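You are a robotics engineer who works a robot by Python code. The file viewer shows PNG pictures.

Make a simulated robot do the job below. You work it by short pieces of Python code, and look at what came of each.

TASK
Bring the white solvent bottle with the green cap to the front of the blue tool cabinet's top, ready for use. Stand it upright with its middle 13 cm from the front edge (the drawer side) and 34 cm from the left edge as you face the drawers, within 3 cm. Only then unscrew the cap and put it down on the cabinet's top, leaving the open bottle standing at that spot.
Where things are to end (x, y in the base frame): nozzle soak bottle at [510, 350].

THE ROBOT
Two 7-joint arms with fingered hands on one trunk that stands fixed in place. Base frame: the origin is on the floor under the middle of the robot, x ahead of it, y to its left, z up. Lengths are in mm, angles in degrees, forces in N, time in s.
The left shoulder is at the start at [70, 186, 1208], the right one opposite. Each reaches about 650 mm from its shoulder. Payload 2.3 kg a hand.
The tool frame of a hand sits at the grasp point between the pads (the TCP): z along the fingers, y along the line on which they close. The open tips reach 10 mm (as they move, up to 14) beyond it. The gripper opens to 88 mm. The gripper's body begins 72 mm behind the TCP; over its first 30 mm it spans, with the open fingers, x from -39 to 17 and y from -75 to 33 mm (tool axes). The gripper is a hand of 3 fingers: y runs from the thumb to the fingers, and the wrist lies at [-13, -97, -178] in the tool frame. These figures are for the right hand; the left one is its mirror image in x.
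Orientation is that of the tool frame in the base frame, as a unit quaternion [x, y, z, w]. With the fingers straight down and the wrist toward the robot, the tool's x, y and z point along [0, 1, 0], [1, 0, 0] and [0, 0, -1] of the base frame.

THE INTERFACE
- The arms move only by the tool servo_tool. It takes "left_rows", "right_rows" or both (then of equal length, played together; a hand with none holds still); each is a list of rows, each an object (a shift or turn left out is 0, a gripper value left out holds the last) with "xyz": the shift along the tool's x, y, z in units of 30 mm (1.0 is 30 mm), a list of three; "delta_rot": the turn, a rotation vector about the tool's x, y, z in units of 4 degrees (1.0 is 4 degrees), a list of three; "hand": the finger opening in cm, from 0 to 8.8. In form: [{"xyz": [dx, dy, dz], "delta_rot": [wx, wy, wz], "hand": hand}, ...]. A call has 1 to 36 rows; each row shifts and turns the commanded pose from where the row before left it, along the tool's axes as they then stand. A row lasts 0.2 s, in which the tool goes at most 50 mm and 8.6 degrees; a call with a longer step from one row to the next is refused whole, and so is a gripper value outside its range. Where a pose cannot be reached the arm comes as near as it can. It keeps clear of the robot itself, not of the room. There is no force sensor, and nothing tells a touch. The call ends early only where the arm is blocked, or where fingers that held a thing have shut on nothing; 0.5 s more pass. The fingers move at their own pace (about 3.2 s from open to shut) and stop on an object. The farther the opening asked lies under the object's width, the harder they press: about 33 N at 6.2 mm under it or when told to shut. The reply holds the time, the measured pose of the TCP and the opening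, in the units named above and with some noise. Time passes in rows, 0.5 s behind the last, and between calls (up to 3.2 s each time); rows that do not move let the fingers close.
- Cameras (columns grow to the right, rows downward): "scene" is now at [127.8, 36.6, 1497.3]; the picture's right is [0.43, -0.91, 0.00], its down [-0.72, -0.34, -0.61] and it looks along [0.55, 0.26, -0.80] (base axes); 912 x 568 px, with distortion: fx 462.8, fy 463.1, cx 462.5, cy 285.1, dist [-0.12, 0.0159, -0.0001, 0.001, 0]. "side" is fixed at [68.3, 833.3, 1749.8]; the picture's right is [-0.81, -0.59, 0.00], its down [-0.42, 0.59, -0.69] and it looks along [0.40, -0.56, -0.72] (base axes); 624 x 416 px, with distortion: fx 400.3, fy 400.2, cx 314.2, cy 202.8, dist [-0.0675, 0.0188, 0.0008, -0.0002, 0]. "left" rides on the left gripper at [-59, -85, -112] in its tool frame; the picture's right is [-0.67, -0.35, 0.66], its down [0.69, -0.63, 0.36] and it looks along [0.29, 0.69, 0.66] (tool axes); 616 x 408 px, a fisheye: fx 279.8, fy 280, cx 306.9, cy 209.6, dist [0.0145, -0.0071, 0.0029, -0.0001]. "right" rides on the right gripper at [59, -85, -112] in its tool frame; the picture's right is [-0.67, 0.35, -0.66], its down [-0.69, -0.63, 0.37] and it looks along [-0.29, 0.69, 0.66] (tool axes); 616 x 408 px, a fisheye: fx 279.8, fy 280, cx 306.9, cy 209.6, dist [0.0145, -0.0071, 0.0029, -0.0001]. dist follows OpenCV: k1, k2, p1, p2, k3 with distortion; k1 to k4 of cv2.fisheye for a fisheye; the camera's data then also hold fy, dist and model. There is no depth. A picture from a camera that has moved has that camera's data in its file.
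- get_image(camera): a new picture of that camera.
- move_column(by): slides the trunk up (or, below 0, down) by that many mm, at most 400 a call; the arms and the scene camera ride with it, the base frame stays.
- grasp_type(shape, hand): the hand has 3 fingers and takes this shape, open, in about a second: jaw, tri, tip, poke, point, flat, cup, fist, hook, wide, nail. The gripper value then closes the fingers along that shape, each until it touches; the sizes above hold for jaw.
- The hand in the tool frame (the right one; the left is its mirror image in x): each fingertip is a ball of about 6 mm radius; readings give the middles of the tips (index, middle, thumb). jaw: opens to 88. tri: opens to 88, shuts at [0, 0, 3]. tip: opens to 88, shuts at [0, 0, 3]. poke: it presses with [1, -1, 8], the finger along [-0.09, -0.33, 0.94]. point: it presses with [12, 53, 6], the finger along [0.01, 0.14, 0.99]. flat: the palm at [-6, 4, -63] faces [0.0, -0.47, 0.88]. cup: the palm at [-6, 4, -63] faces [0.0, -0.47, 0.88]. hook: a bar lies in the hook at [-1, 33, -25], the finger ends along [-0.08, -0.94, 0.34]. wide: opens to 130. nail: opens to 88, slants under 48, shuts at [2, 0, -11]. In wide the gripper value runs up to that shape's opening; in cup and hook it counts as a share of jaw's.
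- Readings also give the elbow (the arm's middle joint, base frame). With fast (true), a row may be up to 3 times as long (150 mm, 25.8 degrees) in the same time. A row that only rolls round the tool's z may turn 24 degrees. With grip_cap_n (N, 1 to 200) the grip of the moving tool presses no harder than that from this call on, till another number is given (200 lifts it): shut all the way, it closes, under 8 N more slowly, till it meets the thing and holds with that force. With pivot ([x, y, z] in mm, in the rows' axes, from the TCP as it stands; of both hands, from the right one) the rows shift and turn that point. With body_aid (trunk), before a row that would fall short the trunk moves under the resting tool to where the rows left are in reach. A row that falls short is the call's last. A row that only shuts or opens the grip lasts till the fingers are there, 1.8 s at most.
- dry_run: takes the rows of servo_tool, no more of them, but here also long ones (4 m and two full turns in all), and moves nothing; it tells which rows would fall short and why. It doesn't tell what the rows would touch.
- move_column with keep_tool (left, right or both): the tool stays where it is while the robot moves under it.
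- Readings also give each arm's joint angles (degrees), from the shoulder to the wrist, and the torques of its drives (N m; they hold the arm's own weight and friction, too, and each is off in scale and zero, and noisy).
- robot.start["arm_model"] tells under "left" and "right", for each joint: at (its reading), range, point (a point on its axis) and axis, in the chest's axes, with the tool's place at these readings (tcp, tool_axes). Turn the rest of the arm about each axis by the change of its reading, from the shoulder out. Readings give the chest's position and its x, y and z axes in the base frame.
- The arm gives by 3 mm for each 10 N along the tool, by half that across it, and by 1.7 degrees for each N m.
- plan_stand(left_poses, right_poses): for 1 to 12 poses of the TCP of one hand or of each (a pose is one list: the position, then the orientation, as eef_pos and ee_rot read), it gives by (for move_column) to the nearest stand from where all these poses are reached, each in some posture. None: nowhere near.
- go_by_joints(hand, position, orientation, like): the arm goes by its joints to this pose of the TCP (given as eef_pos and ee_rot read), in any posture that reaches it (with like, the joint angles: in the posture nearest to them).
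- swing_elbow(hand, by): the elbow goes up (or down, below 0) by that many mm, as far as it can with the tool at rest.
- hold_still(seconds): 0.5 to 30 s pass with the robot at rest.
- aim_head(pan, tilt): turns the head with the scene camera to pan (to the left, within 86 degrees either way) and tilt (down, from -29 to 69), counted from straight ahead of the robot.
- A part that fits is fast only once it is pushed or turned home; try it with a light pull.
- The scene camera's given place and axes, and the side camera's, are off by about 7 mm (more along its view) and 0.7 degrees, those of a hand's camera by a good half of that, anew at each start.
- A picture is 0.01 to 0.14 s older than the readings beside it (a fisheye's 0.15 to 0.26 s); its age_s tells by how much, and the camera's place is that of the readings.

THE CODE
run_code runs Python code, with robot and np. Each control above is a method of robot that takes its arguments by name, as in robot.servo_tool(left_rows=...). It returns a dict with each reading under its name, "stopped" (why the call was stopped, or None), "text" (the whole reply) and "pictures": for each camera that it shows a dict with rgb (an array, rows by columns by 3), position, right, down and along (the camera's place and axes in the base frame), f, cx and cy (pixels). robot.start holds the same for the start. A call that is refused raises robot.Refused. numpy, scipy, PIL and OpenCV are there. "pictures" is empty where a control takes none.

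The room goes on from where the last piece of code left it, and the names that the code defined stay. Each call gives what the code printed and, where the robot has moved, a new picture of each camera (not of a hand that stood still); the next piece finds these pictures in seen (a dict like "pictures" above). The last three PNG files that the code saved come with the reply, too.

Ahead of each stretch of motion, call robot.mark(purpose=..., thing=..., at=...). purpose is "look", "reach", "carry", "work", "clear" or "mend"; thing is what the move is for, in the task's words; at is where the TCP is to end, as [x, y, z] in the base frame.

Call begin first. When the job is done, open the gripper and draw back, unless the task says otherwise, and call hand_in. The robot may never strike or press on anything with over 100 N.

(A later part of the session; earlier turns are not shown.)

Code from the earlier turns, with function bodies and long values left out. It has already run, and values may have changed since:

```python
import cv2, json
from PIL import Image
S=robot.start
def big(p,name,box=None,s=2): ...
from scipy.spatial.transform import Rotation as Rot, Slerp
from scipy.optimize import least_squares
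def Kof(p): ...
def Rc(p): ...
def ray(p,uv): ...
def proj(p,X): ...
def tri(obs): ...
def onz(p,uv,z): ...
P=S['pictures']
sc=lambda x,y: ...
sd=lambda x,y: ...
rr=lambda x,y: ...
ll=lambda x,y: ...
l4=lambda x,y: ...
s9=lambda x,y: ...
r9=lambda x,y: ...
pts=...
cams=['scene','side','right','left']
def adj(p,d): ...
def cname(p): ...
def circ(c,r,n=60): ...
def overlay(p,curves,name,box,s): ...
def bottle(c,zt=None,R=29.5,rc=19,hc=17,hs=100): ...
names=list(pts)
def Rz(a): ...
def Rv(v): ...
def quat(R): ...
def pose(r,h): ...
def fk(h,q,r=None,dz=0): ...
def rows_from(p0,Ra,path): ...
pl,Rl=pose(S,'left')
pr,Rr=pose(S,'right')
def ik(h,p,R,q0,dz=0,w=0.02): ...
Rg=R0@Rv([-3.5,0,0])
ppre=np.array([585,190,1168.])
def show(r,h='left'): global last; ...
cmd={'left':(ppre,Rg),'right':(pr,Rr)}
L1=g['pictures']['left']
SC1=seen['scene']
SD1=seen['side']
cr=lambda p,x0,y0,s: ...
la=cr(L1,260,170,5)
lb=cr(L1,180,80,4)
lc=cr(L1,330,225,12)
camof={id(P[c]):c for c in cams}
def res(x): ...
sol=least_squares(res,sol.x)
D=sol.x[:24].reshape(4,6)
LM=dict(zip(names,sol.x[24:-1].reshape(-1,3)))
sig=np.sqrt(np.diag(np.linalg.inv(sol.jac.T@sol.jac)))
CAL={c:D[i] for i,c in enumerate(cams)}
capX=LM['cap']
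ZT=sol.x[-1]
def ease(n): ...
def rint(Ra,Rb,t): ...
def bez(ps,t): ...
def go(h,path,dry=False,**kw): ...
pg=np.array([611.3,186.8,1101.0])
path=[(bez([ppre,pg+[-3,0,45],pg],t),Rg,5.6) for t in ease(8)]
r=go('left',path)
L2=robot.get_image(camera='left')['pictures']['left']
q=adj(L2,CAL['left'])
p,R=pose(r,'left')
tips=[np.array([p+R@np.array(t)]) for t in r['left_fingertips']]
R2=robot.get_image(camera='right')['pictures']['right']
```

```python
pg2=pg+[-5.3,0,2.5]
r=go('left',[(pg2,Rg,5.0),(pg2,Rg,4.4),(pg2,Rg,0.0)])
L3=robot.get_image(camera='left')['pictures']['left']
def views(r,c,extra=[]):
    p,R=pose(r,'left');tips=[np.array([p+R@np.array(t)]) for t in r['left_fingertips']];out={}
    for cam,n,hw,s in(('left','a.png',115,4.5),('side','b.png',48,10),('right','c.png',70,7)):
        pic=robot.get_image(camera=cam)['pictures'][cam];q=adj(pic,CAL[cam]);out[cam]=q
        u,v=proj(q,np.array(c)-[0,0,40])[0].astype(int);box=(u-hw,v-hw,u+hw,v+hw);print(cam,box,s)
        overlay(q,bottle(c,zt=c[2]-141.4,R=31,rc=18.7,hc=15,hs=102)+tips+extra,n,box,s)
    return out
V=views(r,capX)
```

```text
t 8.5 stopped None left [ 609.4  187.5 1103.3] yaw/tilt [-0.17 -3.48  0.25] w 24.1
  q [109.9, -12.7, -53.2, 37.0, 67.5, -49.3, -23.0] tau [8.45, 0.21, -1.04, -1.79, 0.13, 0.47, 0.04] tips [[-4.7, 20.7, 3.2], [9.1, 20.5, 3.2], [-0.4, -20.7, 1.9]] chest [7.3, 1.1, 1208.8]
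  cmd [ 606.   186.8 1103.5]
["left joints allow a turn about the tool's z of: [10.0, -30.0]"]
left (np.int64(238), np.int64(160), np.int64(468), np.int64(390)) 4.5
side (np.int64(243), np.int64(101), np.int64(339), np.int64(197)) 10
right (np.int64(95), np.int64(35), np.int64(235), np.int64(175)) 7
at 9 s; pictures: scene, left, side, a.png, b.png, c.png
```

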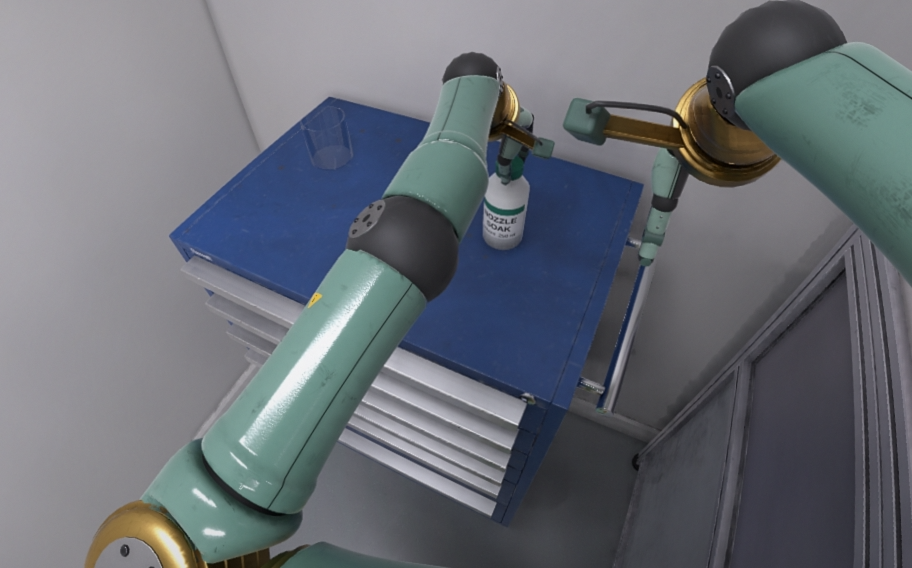

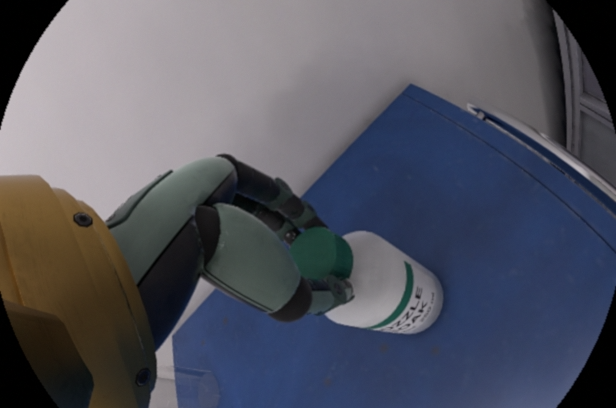

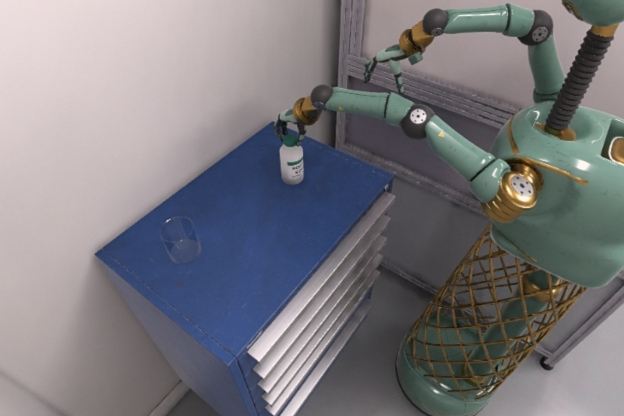

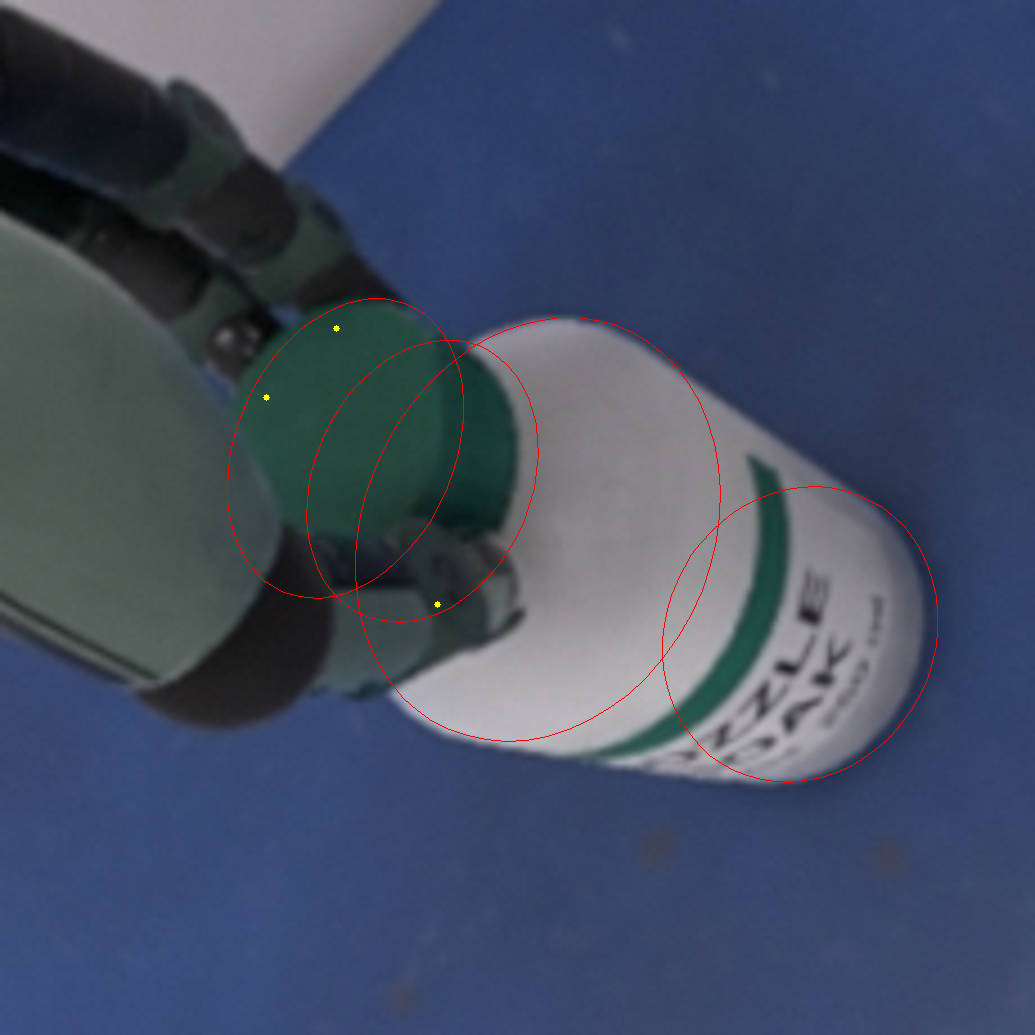

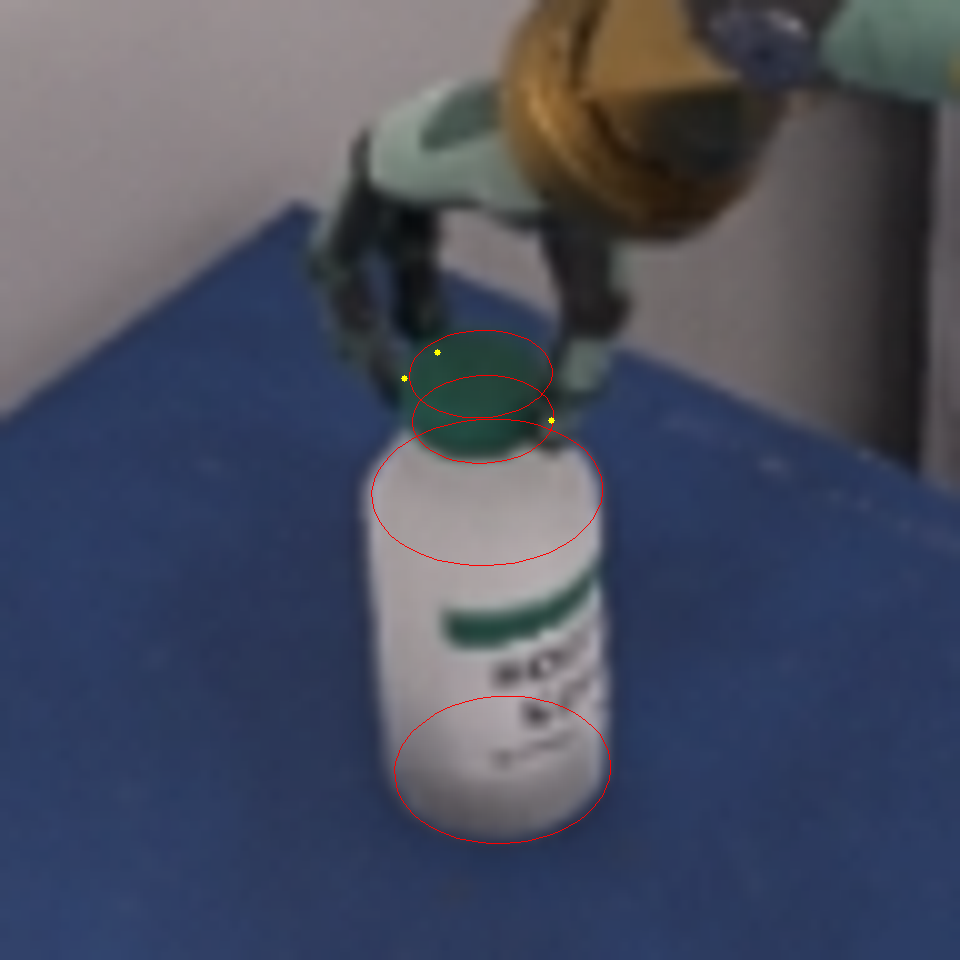

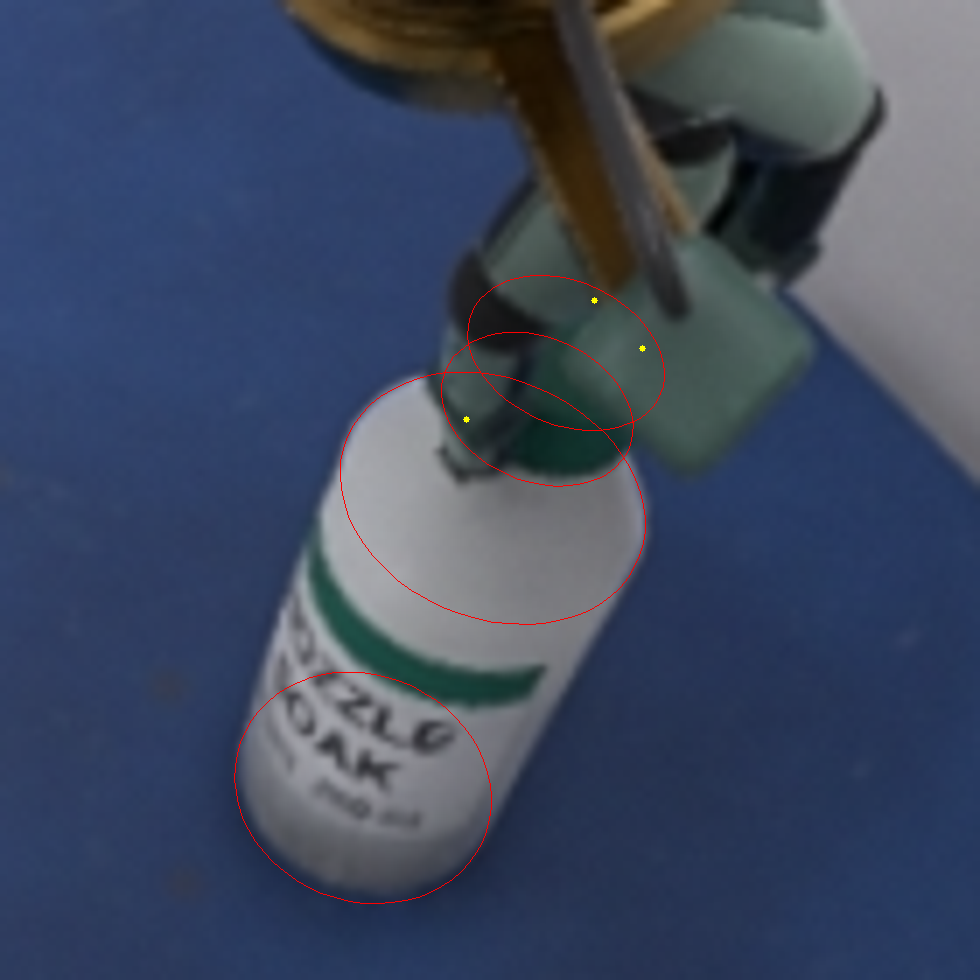

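```python
grip0=pose(r,'left'); tau_free0=r['left_joint torques']
pt=np.array([502,339.5,1110.])
path=[(bez([pg2,pg2+[-8,4,48],pt+[12,-18,42],pt],t),Rg) for t in ease(16)]
go('left',path,dry=True)
robot.mark(purpose='carry',thing='white solvent bottle with the green cap',at=[504,340,1103])
r=go('left',path)
p,R=pose(r,'left')
V=views(r,p+[2,2.3,2.4])
```

```text
every row is in reach
left fingertips at the last pose, as now bent (base frame): [[522.0, 334.0, 1108.0], [523.0, 349.0, 1108.0], [481.0, 339.0, 1107.0]]
t 10.0 stopped stopped in row 6 (left hand): the held thing left the tool; the commanded pose is now the measured one left [ 586.6  217.8 1133.1] yaw/tilt [ 0.   -3.56  0.  ] w 4.6
  q [118.8, -14.3, -52.6, 52.0, 72.7, -51.3, -35.8] tau [7.35, -0.56, -1.36, -1.72, 0.14, 0.31, 0.04] tips [[-4.5, 9.6, 2.9], [10.1, 7.8, 2.6], [0.1, -7.8, 1.6]] chest [6.5, 1.5, 1208.5]
  cmd [ 502.   339.5 1110. ]
["left joints allow a turn about the tool's z of: [20.0, -50.0]", 'stopped in row 6 (left hand): the held thing left the tool; the commanded pose is now the measured one']
left (np.int64(234), np.int64(161), np.int64(464), np.int64(391)) 4.5
side (np.int64(241), np.int64(102), np.int64(337), np.int64(198)) 10
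right (np.int64(74), np.int64(10), np.int64(214), np.int64(150)) 7
at 10 s; pictures: scene, left, side, a.png, b.png, c.png
```

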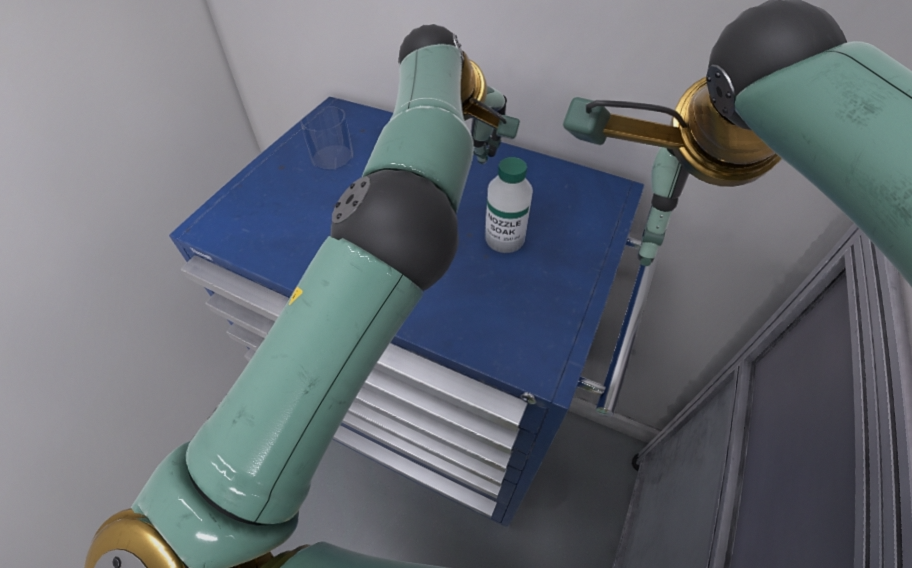

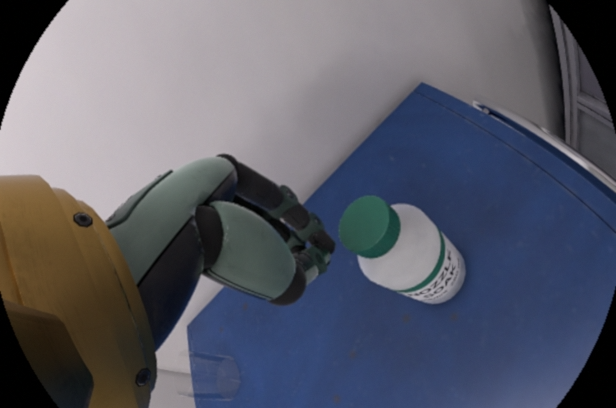

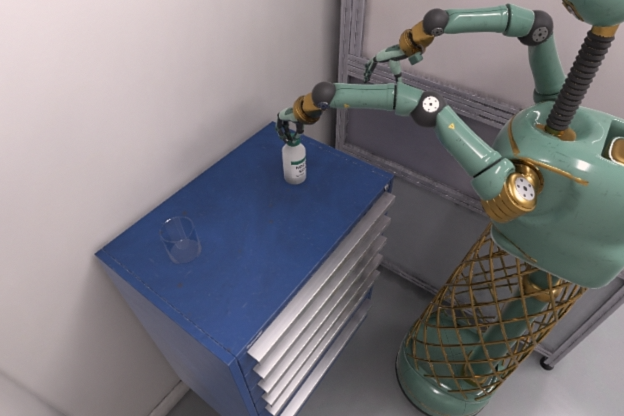

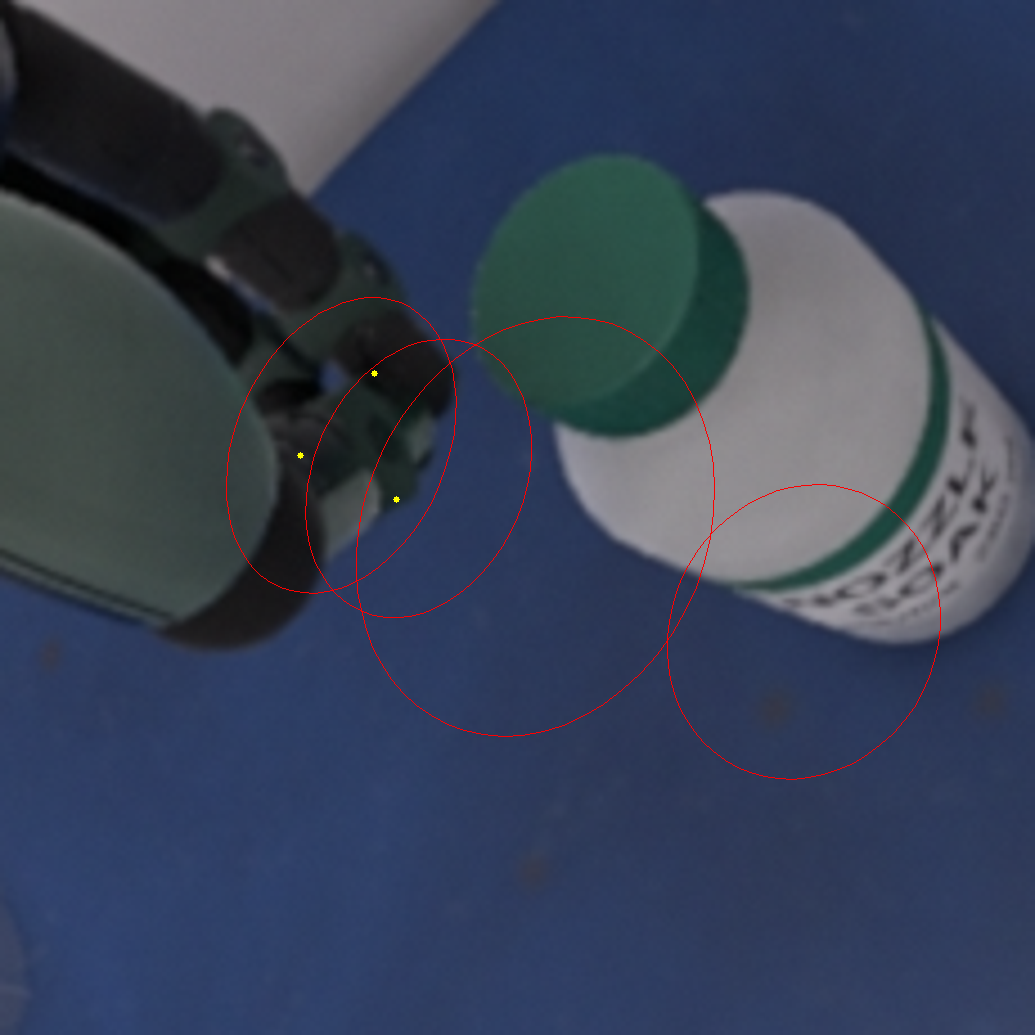

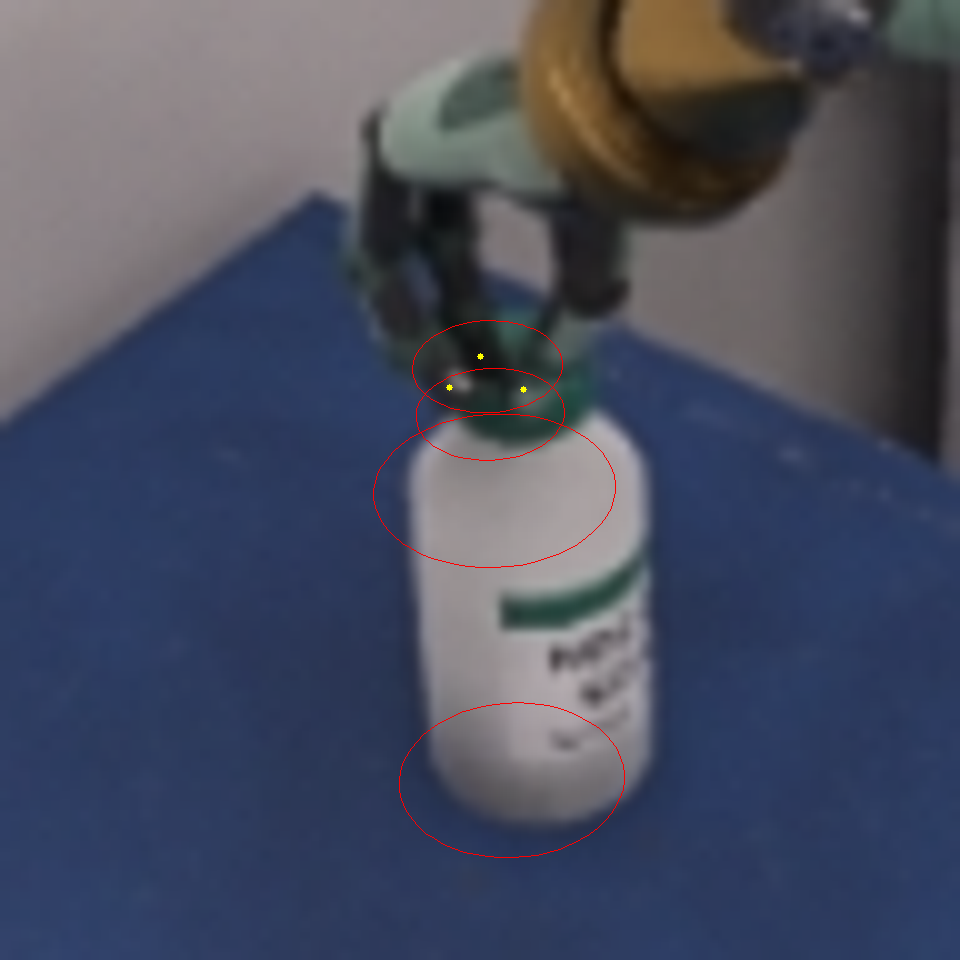

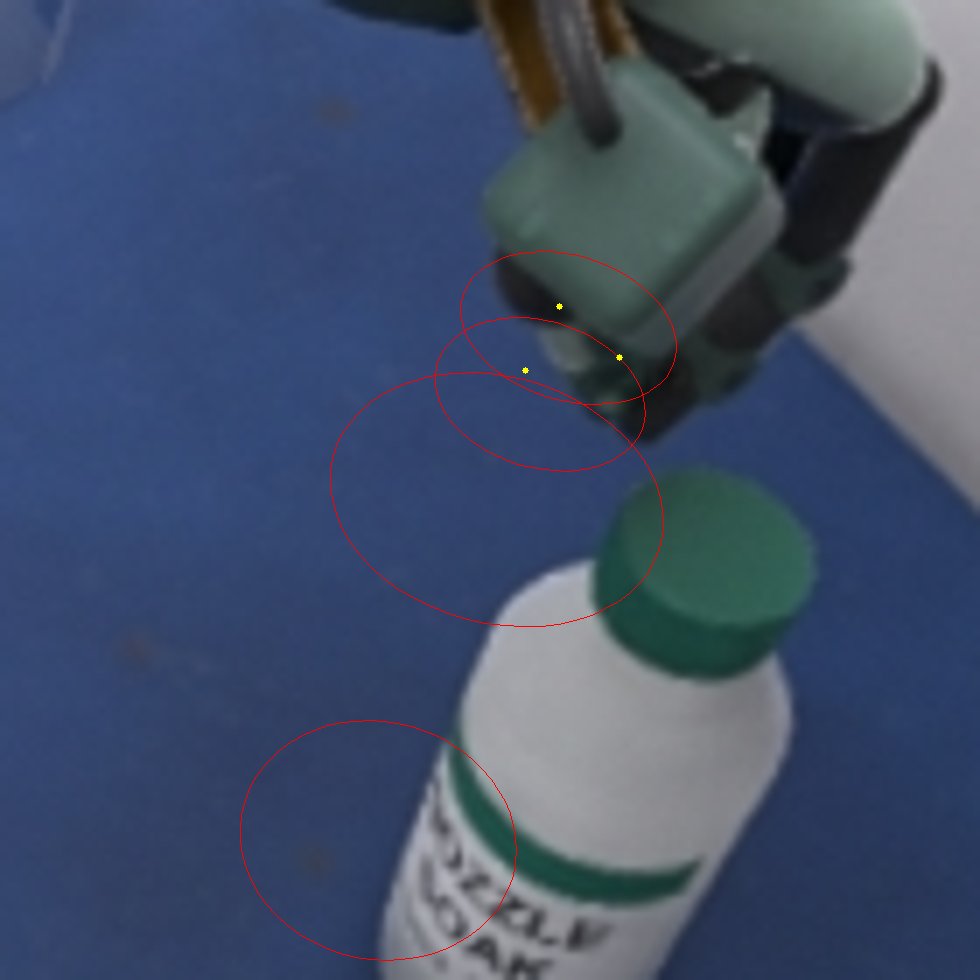

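```python
cmd['left']=pose(r,'left'); rslip=r; V4=V
def rect(pic,p,R,x0=0,s=5,tips=None,extra=None):
    ys=np.arange(-75,70,1/s);zs=np.arange(-50,40,1/s);Y,Z=np.meshgrid(ys,zs)
    X=np.c_[np.full(Y.size,x0),Y.ravel(),Z.ravel()]@R.T+p
    uv=proj(pic,X).astype(np.float32).reshape(*Y.shape,2)
    im=cv2.remap(pic['rgb'],uv[...,0],uv[...,1],cv2.INTER_CUBIC); im=(255*(im/255.)**.6).astype(np.uint8)
    for y in range(-70,70,10):
        for z in range(-50,40,10): cv2.circle(im,(int((y+75)*s),int((z+50)*s)),3 if y==0 or z==0 else 1,(255,0,0),-1)
    for t in tips or []: cv2.circle(im,(int((t[1]+75)*s),int((t[2]+50)*s)),3,(255,255,0),-1)
    return im
def toolof(pic):
    Ct=np.array([[-0.67,-0.35,0.66],[0.69,-0.63,0.36],[0.29,0.69,0.66]]).T
    Ct=Rl.T@Rc(P['left']); ct=Rl.T@(P['left']['position']-pl)
    R=Rc(pic)@np.linalg.inv(Ct); return pic['position']-R@ct,R
L4=robot.get_image(camera='left')['pictures']['left']
ims=[rect(adj(L,CAL['left']),*toolof(L),tips=t) for L,t in((L1,[[0,49,2],[0,-50,1]]),(L2,[[0,33.8,3],[0,-34.3,2.6]]),(L3,[[0,20.6,3.2],[0,-20.7,1.9]]),(L4,[[0,8.7,2.8],[0,-7.8,1.6]]))]
Image.fromarray(np.vstack([np.hstack(ims[:2]),np.hstack(ims[2:])])).save('a.png')
SC4=seen['scene']
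big(SC4,'b.png',(460,110,560,260),8)
print(tri([cr(V['left'],234,161,4.5)(586,281),cr(V['right'],74,10,7)(717,547)]))
```

```text
(array([ 620.34,  193.1 , 1089.79]), [array([-0.8, -3. ]), array([-1.7,  0.5])])
at 10 s; pictures: a.png, b.png
```

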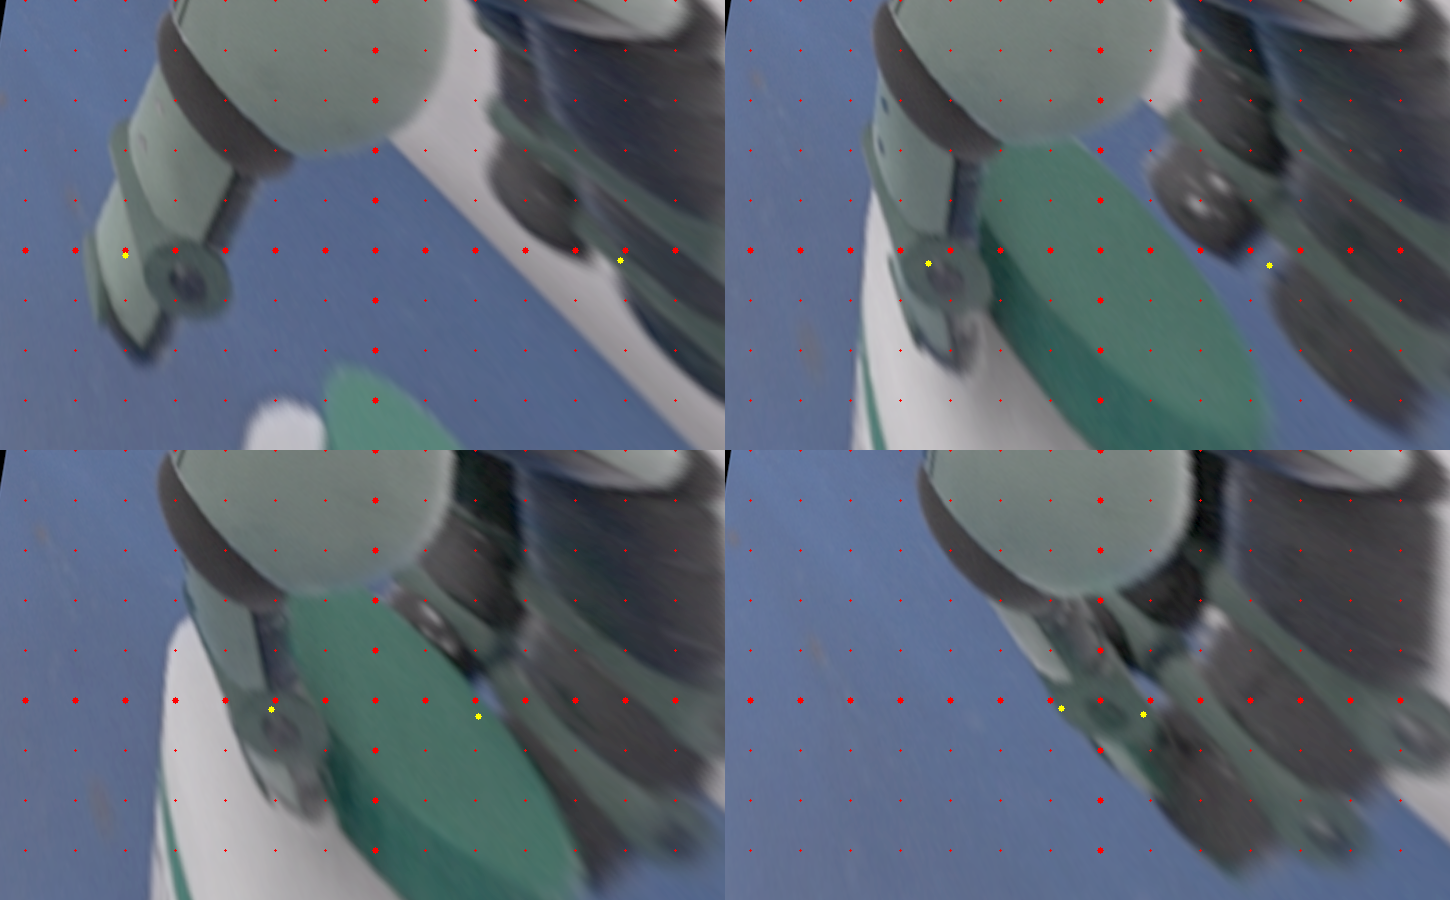

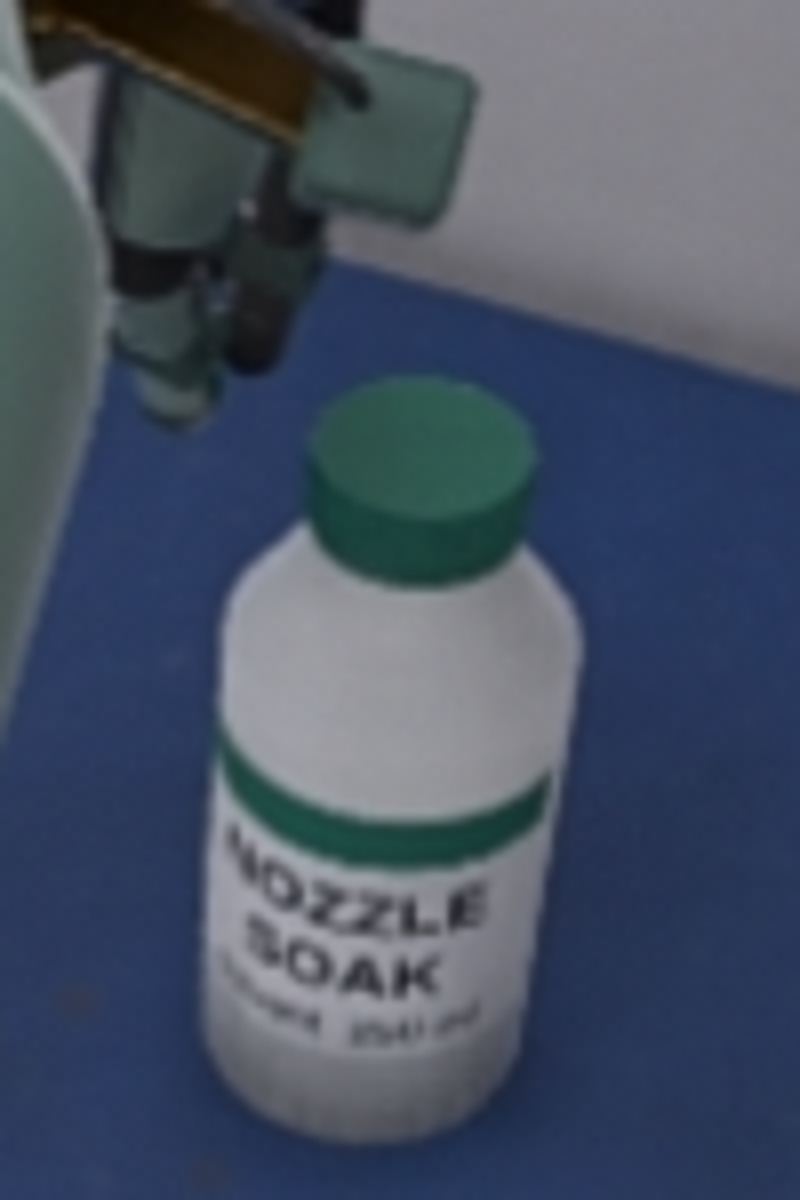

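```python
def tipsof(p,R,t): return [p+R@np.array(v) for v in t]
T0l=tipsof(pl,Rl,S['left_fingertips']);T0r=tipsof(pr,Rr,S['right_fingertips'])
T1=tipsof(*toolof(L1),S['left_fingertips'])
t2=[[-4.7, 33.9, 3.0], [9.0, 33.6, 3.0], [0.3, -34.3, 2.6]];T2=tipsof(*toolof(L2),t2)
t3=[[-4.7, 20.7, 3.2], [9.1, 20.5, 3.2], [-0.4, -20.7, 1.9]];T3=tipsof(*toolof(L3),t3)
T4=tipsof(*toolof(L4),rslip['left_fingertips'])
R4=robot.get_image(camera='right')['pictures']['right']
def ball(pic,c,r=6):
    d=c-pic['position'];d/=np.linalg.norm(d);u=np.cross(d,[0,0,1.]);u/=np.linalg.norm(u);v=np.cross(d,u);a=np.linspace(0,2*np.pi,40)
    return c+r*(np.outer(np.cos(a),u)+np.outer(np.sin(a),v))
def tile(pic,cam,T,mm=28,N=360,cal=None,extra=[]):
    q=adj(pic,(cal or CAL)[cam]);c=np.mean(T,0);uv=proj(q,c)[0];hw=mm*q['f']/np.linalg.norm(c-q['position']);s=N/2/hw
    M=np.array([[s,0,N/2-s*uv[0]],[0,s,N/2-s*uv[1]]]);im=cv2.warpAffine(pic['rgb'],M,(N,N),flags=cv2.INTER_CUBIC);im=(255*(im/255.)**.6).astype(np.uint8)
    for C in [ball(q,t) for t in T]+extra: cv2.polylines(im,[np.round(proj(q,C)*s+M[:,2]).astype(np.int32)],False,(255,255,0),1)
    return im,M
TL=[(L1,'left',T1[:2]),(L1,'left',T1[2:]),(L2,'left',T2[:2]),(L2,'left',T2[2:]),
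(P['right'],'right',T0r[:2]),(P['right'],'right',T0r[2:]),(R2,'right',T2[2:]),(R4,'right',T4),
(P['scene'],'scene',T0l[:2]),(P['scene'],'scene',T0r[2:]),(SC1,'scene',T1[2:]),(SC4,'scene',T4),
(P['side'],'side',T0l[:2]),(P['side'],'side',T0l[2:]),(SD1,'side',T1[:2]),(SD1,'side',T1[2:])]
tl=[tile(*a) for a in TL]
Image.fromarray(np.vstack([np.hstack([t[0] for t in tl[i:i+4]]) for i in range(0,16,4)])).save('a.png')
Image.fromarray(tile(L3,'left',T3,mm=40,N=1000)[0]).save('b.png')
```

```text
at 10 s; pictures: a.png, b.png
```

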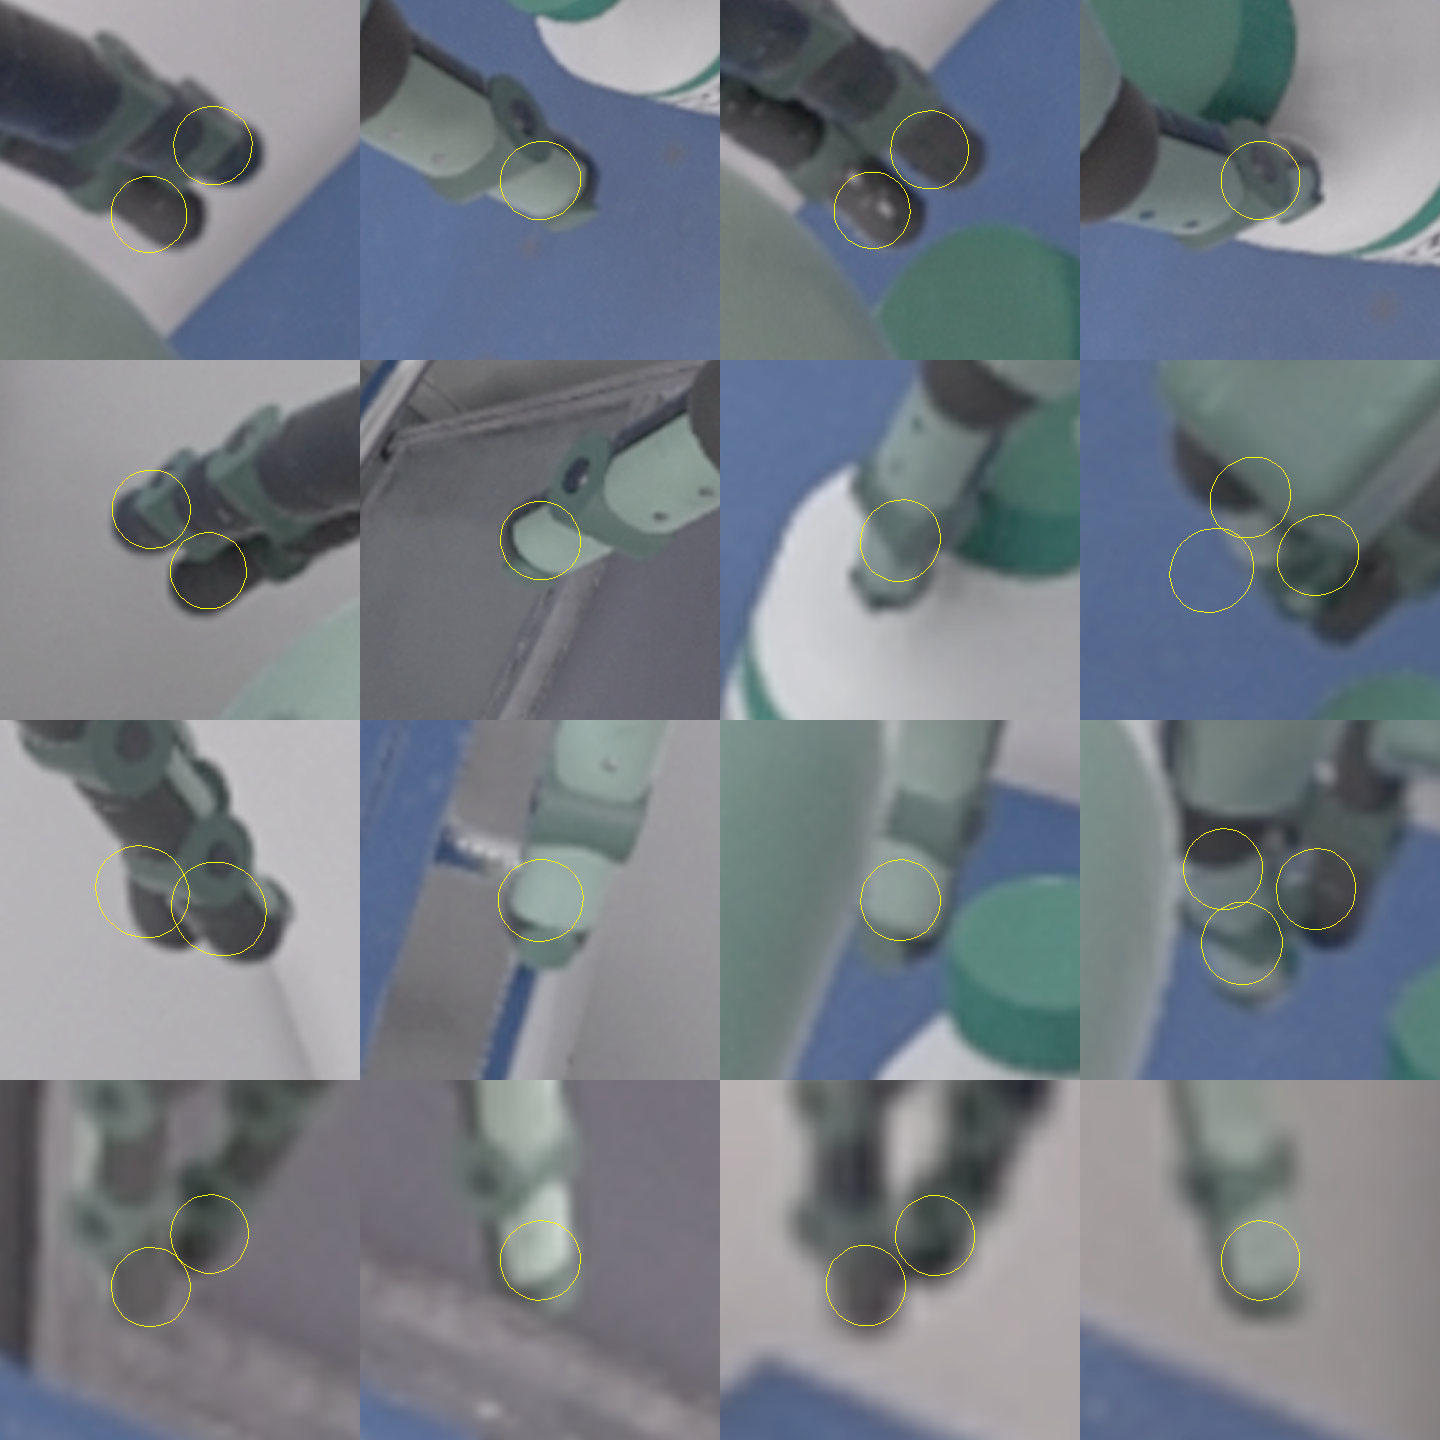

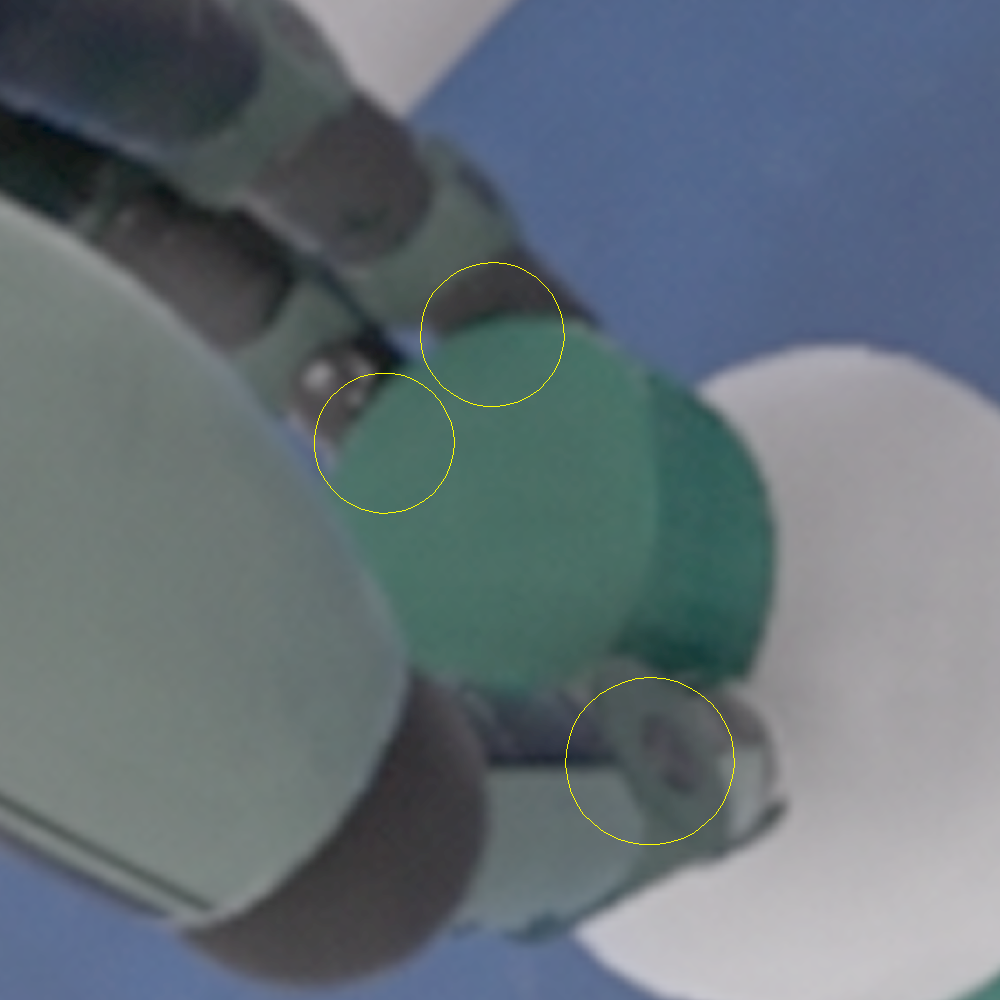

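```python
from scipy import ndimage as ndi
def spot(pic,cam,X,rad=7):
    q=adj(pic,CAL[cam]);g=np.arange(-16,16.01,.5);Xg,Yg=np.meshgrid(g,g)
    uv=proj(q,np.c_[X[0]+Xg.ravel(),X[1]+Yg.ravel(),np.full(Xg.size,X[2])]).astype(np.float32).reshape(*Xg.shape,2)
    im=cv2.remap(pic['rgb'].astype(np.float32),uv[...,0],uv[...,1],cv2.INTER_CUBIC);v=ndi.gaussian_filter(im[...,0]-im[...,2],5)
    v[np.hypot(Xg,Yg)>rad]=-1e9;i=np.unravel_index(v.argmax(),v.shape);return uv[i].astype(float),(Xg[i],Yg[i])
def cap_edge(pic,cam,c,rc=18.7,hc=15,cal=None,rng=5):
    # silhouette points of the green cap, searched along normals of the predicted outline
    q=adj(pic,(cal or CAL)[cam]);uv=proj(q,np.vstack([circ(c,rc,90),circ(np.array(c)-[0,0,hc],rc,90)]))
    H=cv2.convexHull(uv.astype(np.float32))[:,0].astype(float);cen=H.mean(0);f=pic['rgb'].astype(np.float32);out=[]
    for i in range(len(H)):
        t=H[(i+1)%len(H)]-H[i-1];n=np.array([t[1],-t[0]]);n/=np.linalg.norm(n)
        if n@(H[i]-cen)<0:n=-n
        s=np.arange(-rng,rng+.01,.1);L=H[i]+np.outer(s,n);col=np.stack([ndi.map_coordinates(f[...,k],[L[:,1],L[:,0]],order=1) for k in range(3)],1)
        a,b=col[:8].mean(0),col[-8:].mean(0)
        if not(a[1]>1.45*a[0] and a[1]>a[2]): continue
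        if not(b[2]>1.3*b[1] or (b.min()>70 and b[0]>.97*b[1])): continue
        u=(col-a)@(b-a)/((b-a)@(b-a));k=np.argmax(u>.5);out.append(L[k])
    return np.array(out)
def sil_res(q,c,rc,hc,E,axis=None):
    uv=proj(q,np.vstack([circ(c,rc,120),circ(np.array(c)-[0,0,hc],rc,120)]))
    a=np.linspace(0,2*np.pi,180,endpoint=False);N=np.c_[np.cos(a),np.sin(a)];h=(uv@N.T).max(0)
    return (E@N.T-h).max(1)
for L in(L2,L3,L4):
    camof[id(L)]='left'
    for n in('sp1','sp5','sp6'):
        uv,d=spot(L,'left',LM[n]);print(n,d,end=' ');pts[n].append((L,uv))
for pic,c in((R2,'right'),(R4,'right'),(SC1,'scene'),(SC4,'scene'),(SD1,'side')): camof[id(pic)]=c
cap2=onz(adj(L4,CAL['left']),cr(L4,234,161,4.5)(586,281)[1],capX[2]);print('\n',cap2,onz(adj(R4,CAL['right']),cr(L4,74,10,7)(717,547)[1],capX[2]))
EDG=[(pic,0,cap_edge(pic,camof[id(pic)],capX,rng=3.5)) for pic in(P['scene'],P['right'],P['left'],P['side'],L1,L2)]+[(pic,1,cap_edge(pic,camof[id(pic)],cap2,rng=3.5)) for pic in(L4,R4,SC4)]
print([len(e[2]) for e in EDG])
def tuv(i,x,y):
    M=tl[i][1];return (np.array([x-360*(i%4),y-360*(i//4)])-M[:,2])/M[0,0]
dn=np.array([0,0,-1.])
ANC=[(L1,T1[0],tuv(0,229,151)),(L1,T1[1],tuv(0,170,215)),(L1,T1[2],tuv(1,559,183)),(L2,T2[0],tuv(2,950,156)),(L2,T2[1],tuv(2,890,213)),
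(P['right'],T0r[0],tuv(4,146,519)),(P['right'],T0r[1],tuv(4,204,581)),(P['right'],T0r[2],tuv(5,538,545)),(R2,T2[2],tuv(6,893,566)),
(P['scene'],T0l[0],tuv(8,241,922)),(P['scene'],T0r[2],tuv(9,547,915)),(SC1,T1[2],tuv(10,902,921)),(SD1,T1[1],tuv(14,865,1300)),(SD1,T1[2],tuv(15,1262,1275)),(P['side'],T0l[2],tuv(13,540,1270))]
names=[n for n in pts if n!='cap']
def res2(x):
    D=x[:24].reshape(4,6);zt,e,rc,hc,cz=x[24:29];C=[np.r_[x[29:31],cz],np.r_[x[31:33],cz]];X=x[33:].reshape(-1,2);r=[];cache={}
    def q(p):
        if id(p) not in cache: cache[id(p)]=adj(p,D[cams.index(camof[id(p)])])
        return cache[id(p)]
    for i,n in enumerate(names):
        for p,uv in pts[n]: r+=list((proj(q(p),np.r_[X[i],zt])[0]-uv)/0.6)
    for p,k,E in EDG:
        if len(E): r+=list(sil_res(q(p),C[k],rc,hc,E)/(0.5*np.sqrt(len(E)/5)))
    for p,T,uv in ANC: r+=list((proj(q(p),T+e*dn)[0]-uv)/max(.6,.9*p['f']/np.linalg.norm(T-p['position'])))
    r.append((e-1.5)/1.5)
    for i in range(4):
        k=1 if i<2 else .55
        r+=list(D[i,:3]/(k*np.array([4,4,6])))+list(D[i,3:]/(k*.4))
    return np.array(r)
x0=np.r_[np.ravel([CAL[c] for c in cams]),ZT,1.5,18.7,15,capX[2],capX[:2],cap2[:2],np.ravel([LM[n][:2] for n in names])]
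s2=least_squares(res2,x0,loss='soft_l1');sg=np.sqrt(np.diag(np.linalg.inv(s2.jac.T@s2.jac)))
print(s2.cost,'\n',s2.x[:24].reshape(4,6),'\nzt,e,rc,hc,cz,cap0,cap1',s2.x[24:33],sg[24:33]);print(dict(zip(names,s2.x[33:].reshape(-1,2))))
```

```text
sp1 (np.float64(0.0), np.float64(-7.0)) sp5 (np.float64(0.0), np.float64(0.5)) sp6 (np.float64(-0.5), np.float64(0.5)) sp1 (np.float64(6.5), np.float64(-2.5)) sp5 (np.float64(-0.5), np.float64(1.0)) sp6 (np.float64(-0.5), np.float64(1.0)) sp1 (np.float64(-3.5), np.float64(6.0)) sp5 (np.float64(-3.5), np.float64(6.0)) sp6 (np.float64(-3.5), np.float64(6.0)) 
 [ 604.71  190.19 1105.66] [ 607.29  184.69 1105.66]
[88, 87, 87, 80, 91, 48, 91, 36, 27]
85.97748444367835 
 [[ 0.94  1.81  2.31  0.2   0.3  -0.2 ]
 [-0.12  0.12 -2.63 -0.23 -0.13  0.17]
 [ 0.2  -1.31 -3.82 -0.04  0.22  0.42]
 [-1.11  0.35  0.39 -0.18  0.01 -0.03]] 
zt,e,rc,hc,cz,cap0,cap1 [ 964.62    2.28   18.92   15.08 1106.45  612.87  188.83  606.42  191.07] [1.81 1.29 0.2  0.54 1.61 0.94 0.54 0.98 0.53]
{'br': array([840.85,   9.38]), 'fr': array([382.06,   9.79]), 'bl': array([844.35, 689.66]), 'fl': array([382.97, 690.22]), 'sp1': array([558.39, 354.64]), 'sp2': array([763.84, 466.09]), 'sp3': array([602.17, 622.99]), 'sp5': array([591.44, 237.88]), 'sp6': array([561.48, 196.39])}
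at 10 s; pictures: none, as the robot has not moved
```

```python
print(L3['age_s'],L4['age_s'],L4['position'],V4['left']['position'])
r=robot.hold_still(seconds=0.5);show(r)
L5=robot.get_image(camera='left')['pictures']['left'];R5=robot.get_image(camera='right')['pictures']['right'];print(L5['position'],L5['age_s'])
for n in('sp1','sp5','sp6'): print(n,spot(L5,'left',LM[n],rad=14)[1],spot(L4,'left',LM[n],rad=14)[1])
T5=tipsof(*pose(r,'left'),r['left_fingertips'])
Image.fromarray(np.hstack([tile(L5,'left',T5,mm=50,N=700)[0],tile(R5,'right',T5,mm=50,N=700)[0]])).save('a.png')
print(robot.dry_run(left_rows=[{'xyz':[0,0,0]}])['text'],T5)
```

```text
0.208 0.209 [ 494.2  158.3 1240.2] [ 494.45  159.22 1239.26]
t 10.5 stopped None left [ 586.2  215.9 1133. ] yaw/tilt [-0.09 -3.57  0.16] w 0.0
  q [118.8, -14.4, -52.7, 51.9, 72.6, -51.4, -35.6] tau [8.13, 0.28, -1.22, -1.59, 0.18, 0.36, 0.01] tips [[-5.5, 2.7, 3.6], [10.3, 1.7, 3.5], [1.7, -2.9, 3.0]] chest [7.1, 0.9, 1208.5]
[ 494.   157.9 1240. ] 0.226
sp1 (np.float64(-3.0), np.float64(3.0)) (np.float64(-5.5), np.float64(8.0))
sp5 (np.float64(-1.5), np.float64(2.5)) (np.float64(7.0), np.float64(-12.0))
sp6 (np.float64(-2.0), np.float64(2.0)) (np.float64(14.0), np.float64(0.0))
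every row is in reach
left fingertips at the last pose, as now bent (base frame): [[584.0, 209.0, 1131.0], [586.0, 225.0, 1130.0], [585.0, 217.0, 1132.0]] [array([ 589.11,  210.41, 1129.56]), array([ 588.13,  226.21, 1129.64]), array([ 583.49,  217.61, 1129.83])]
at 11 s; pictures: scene, left, side, a.png
```

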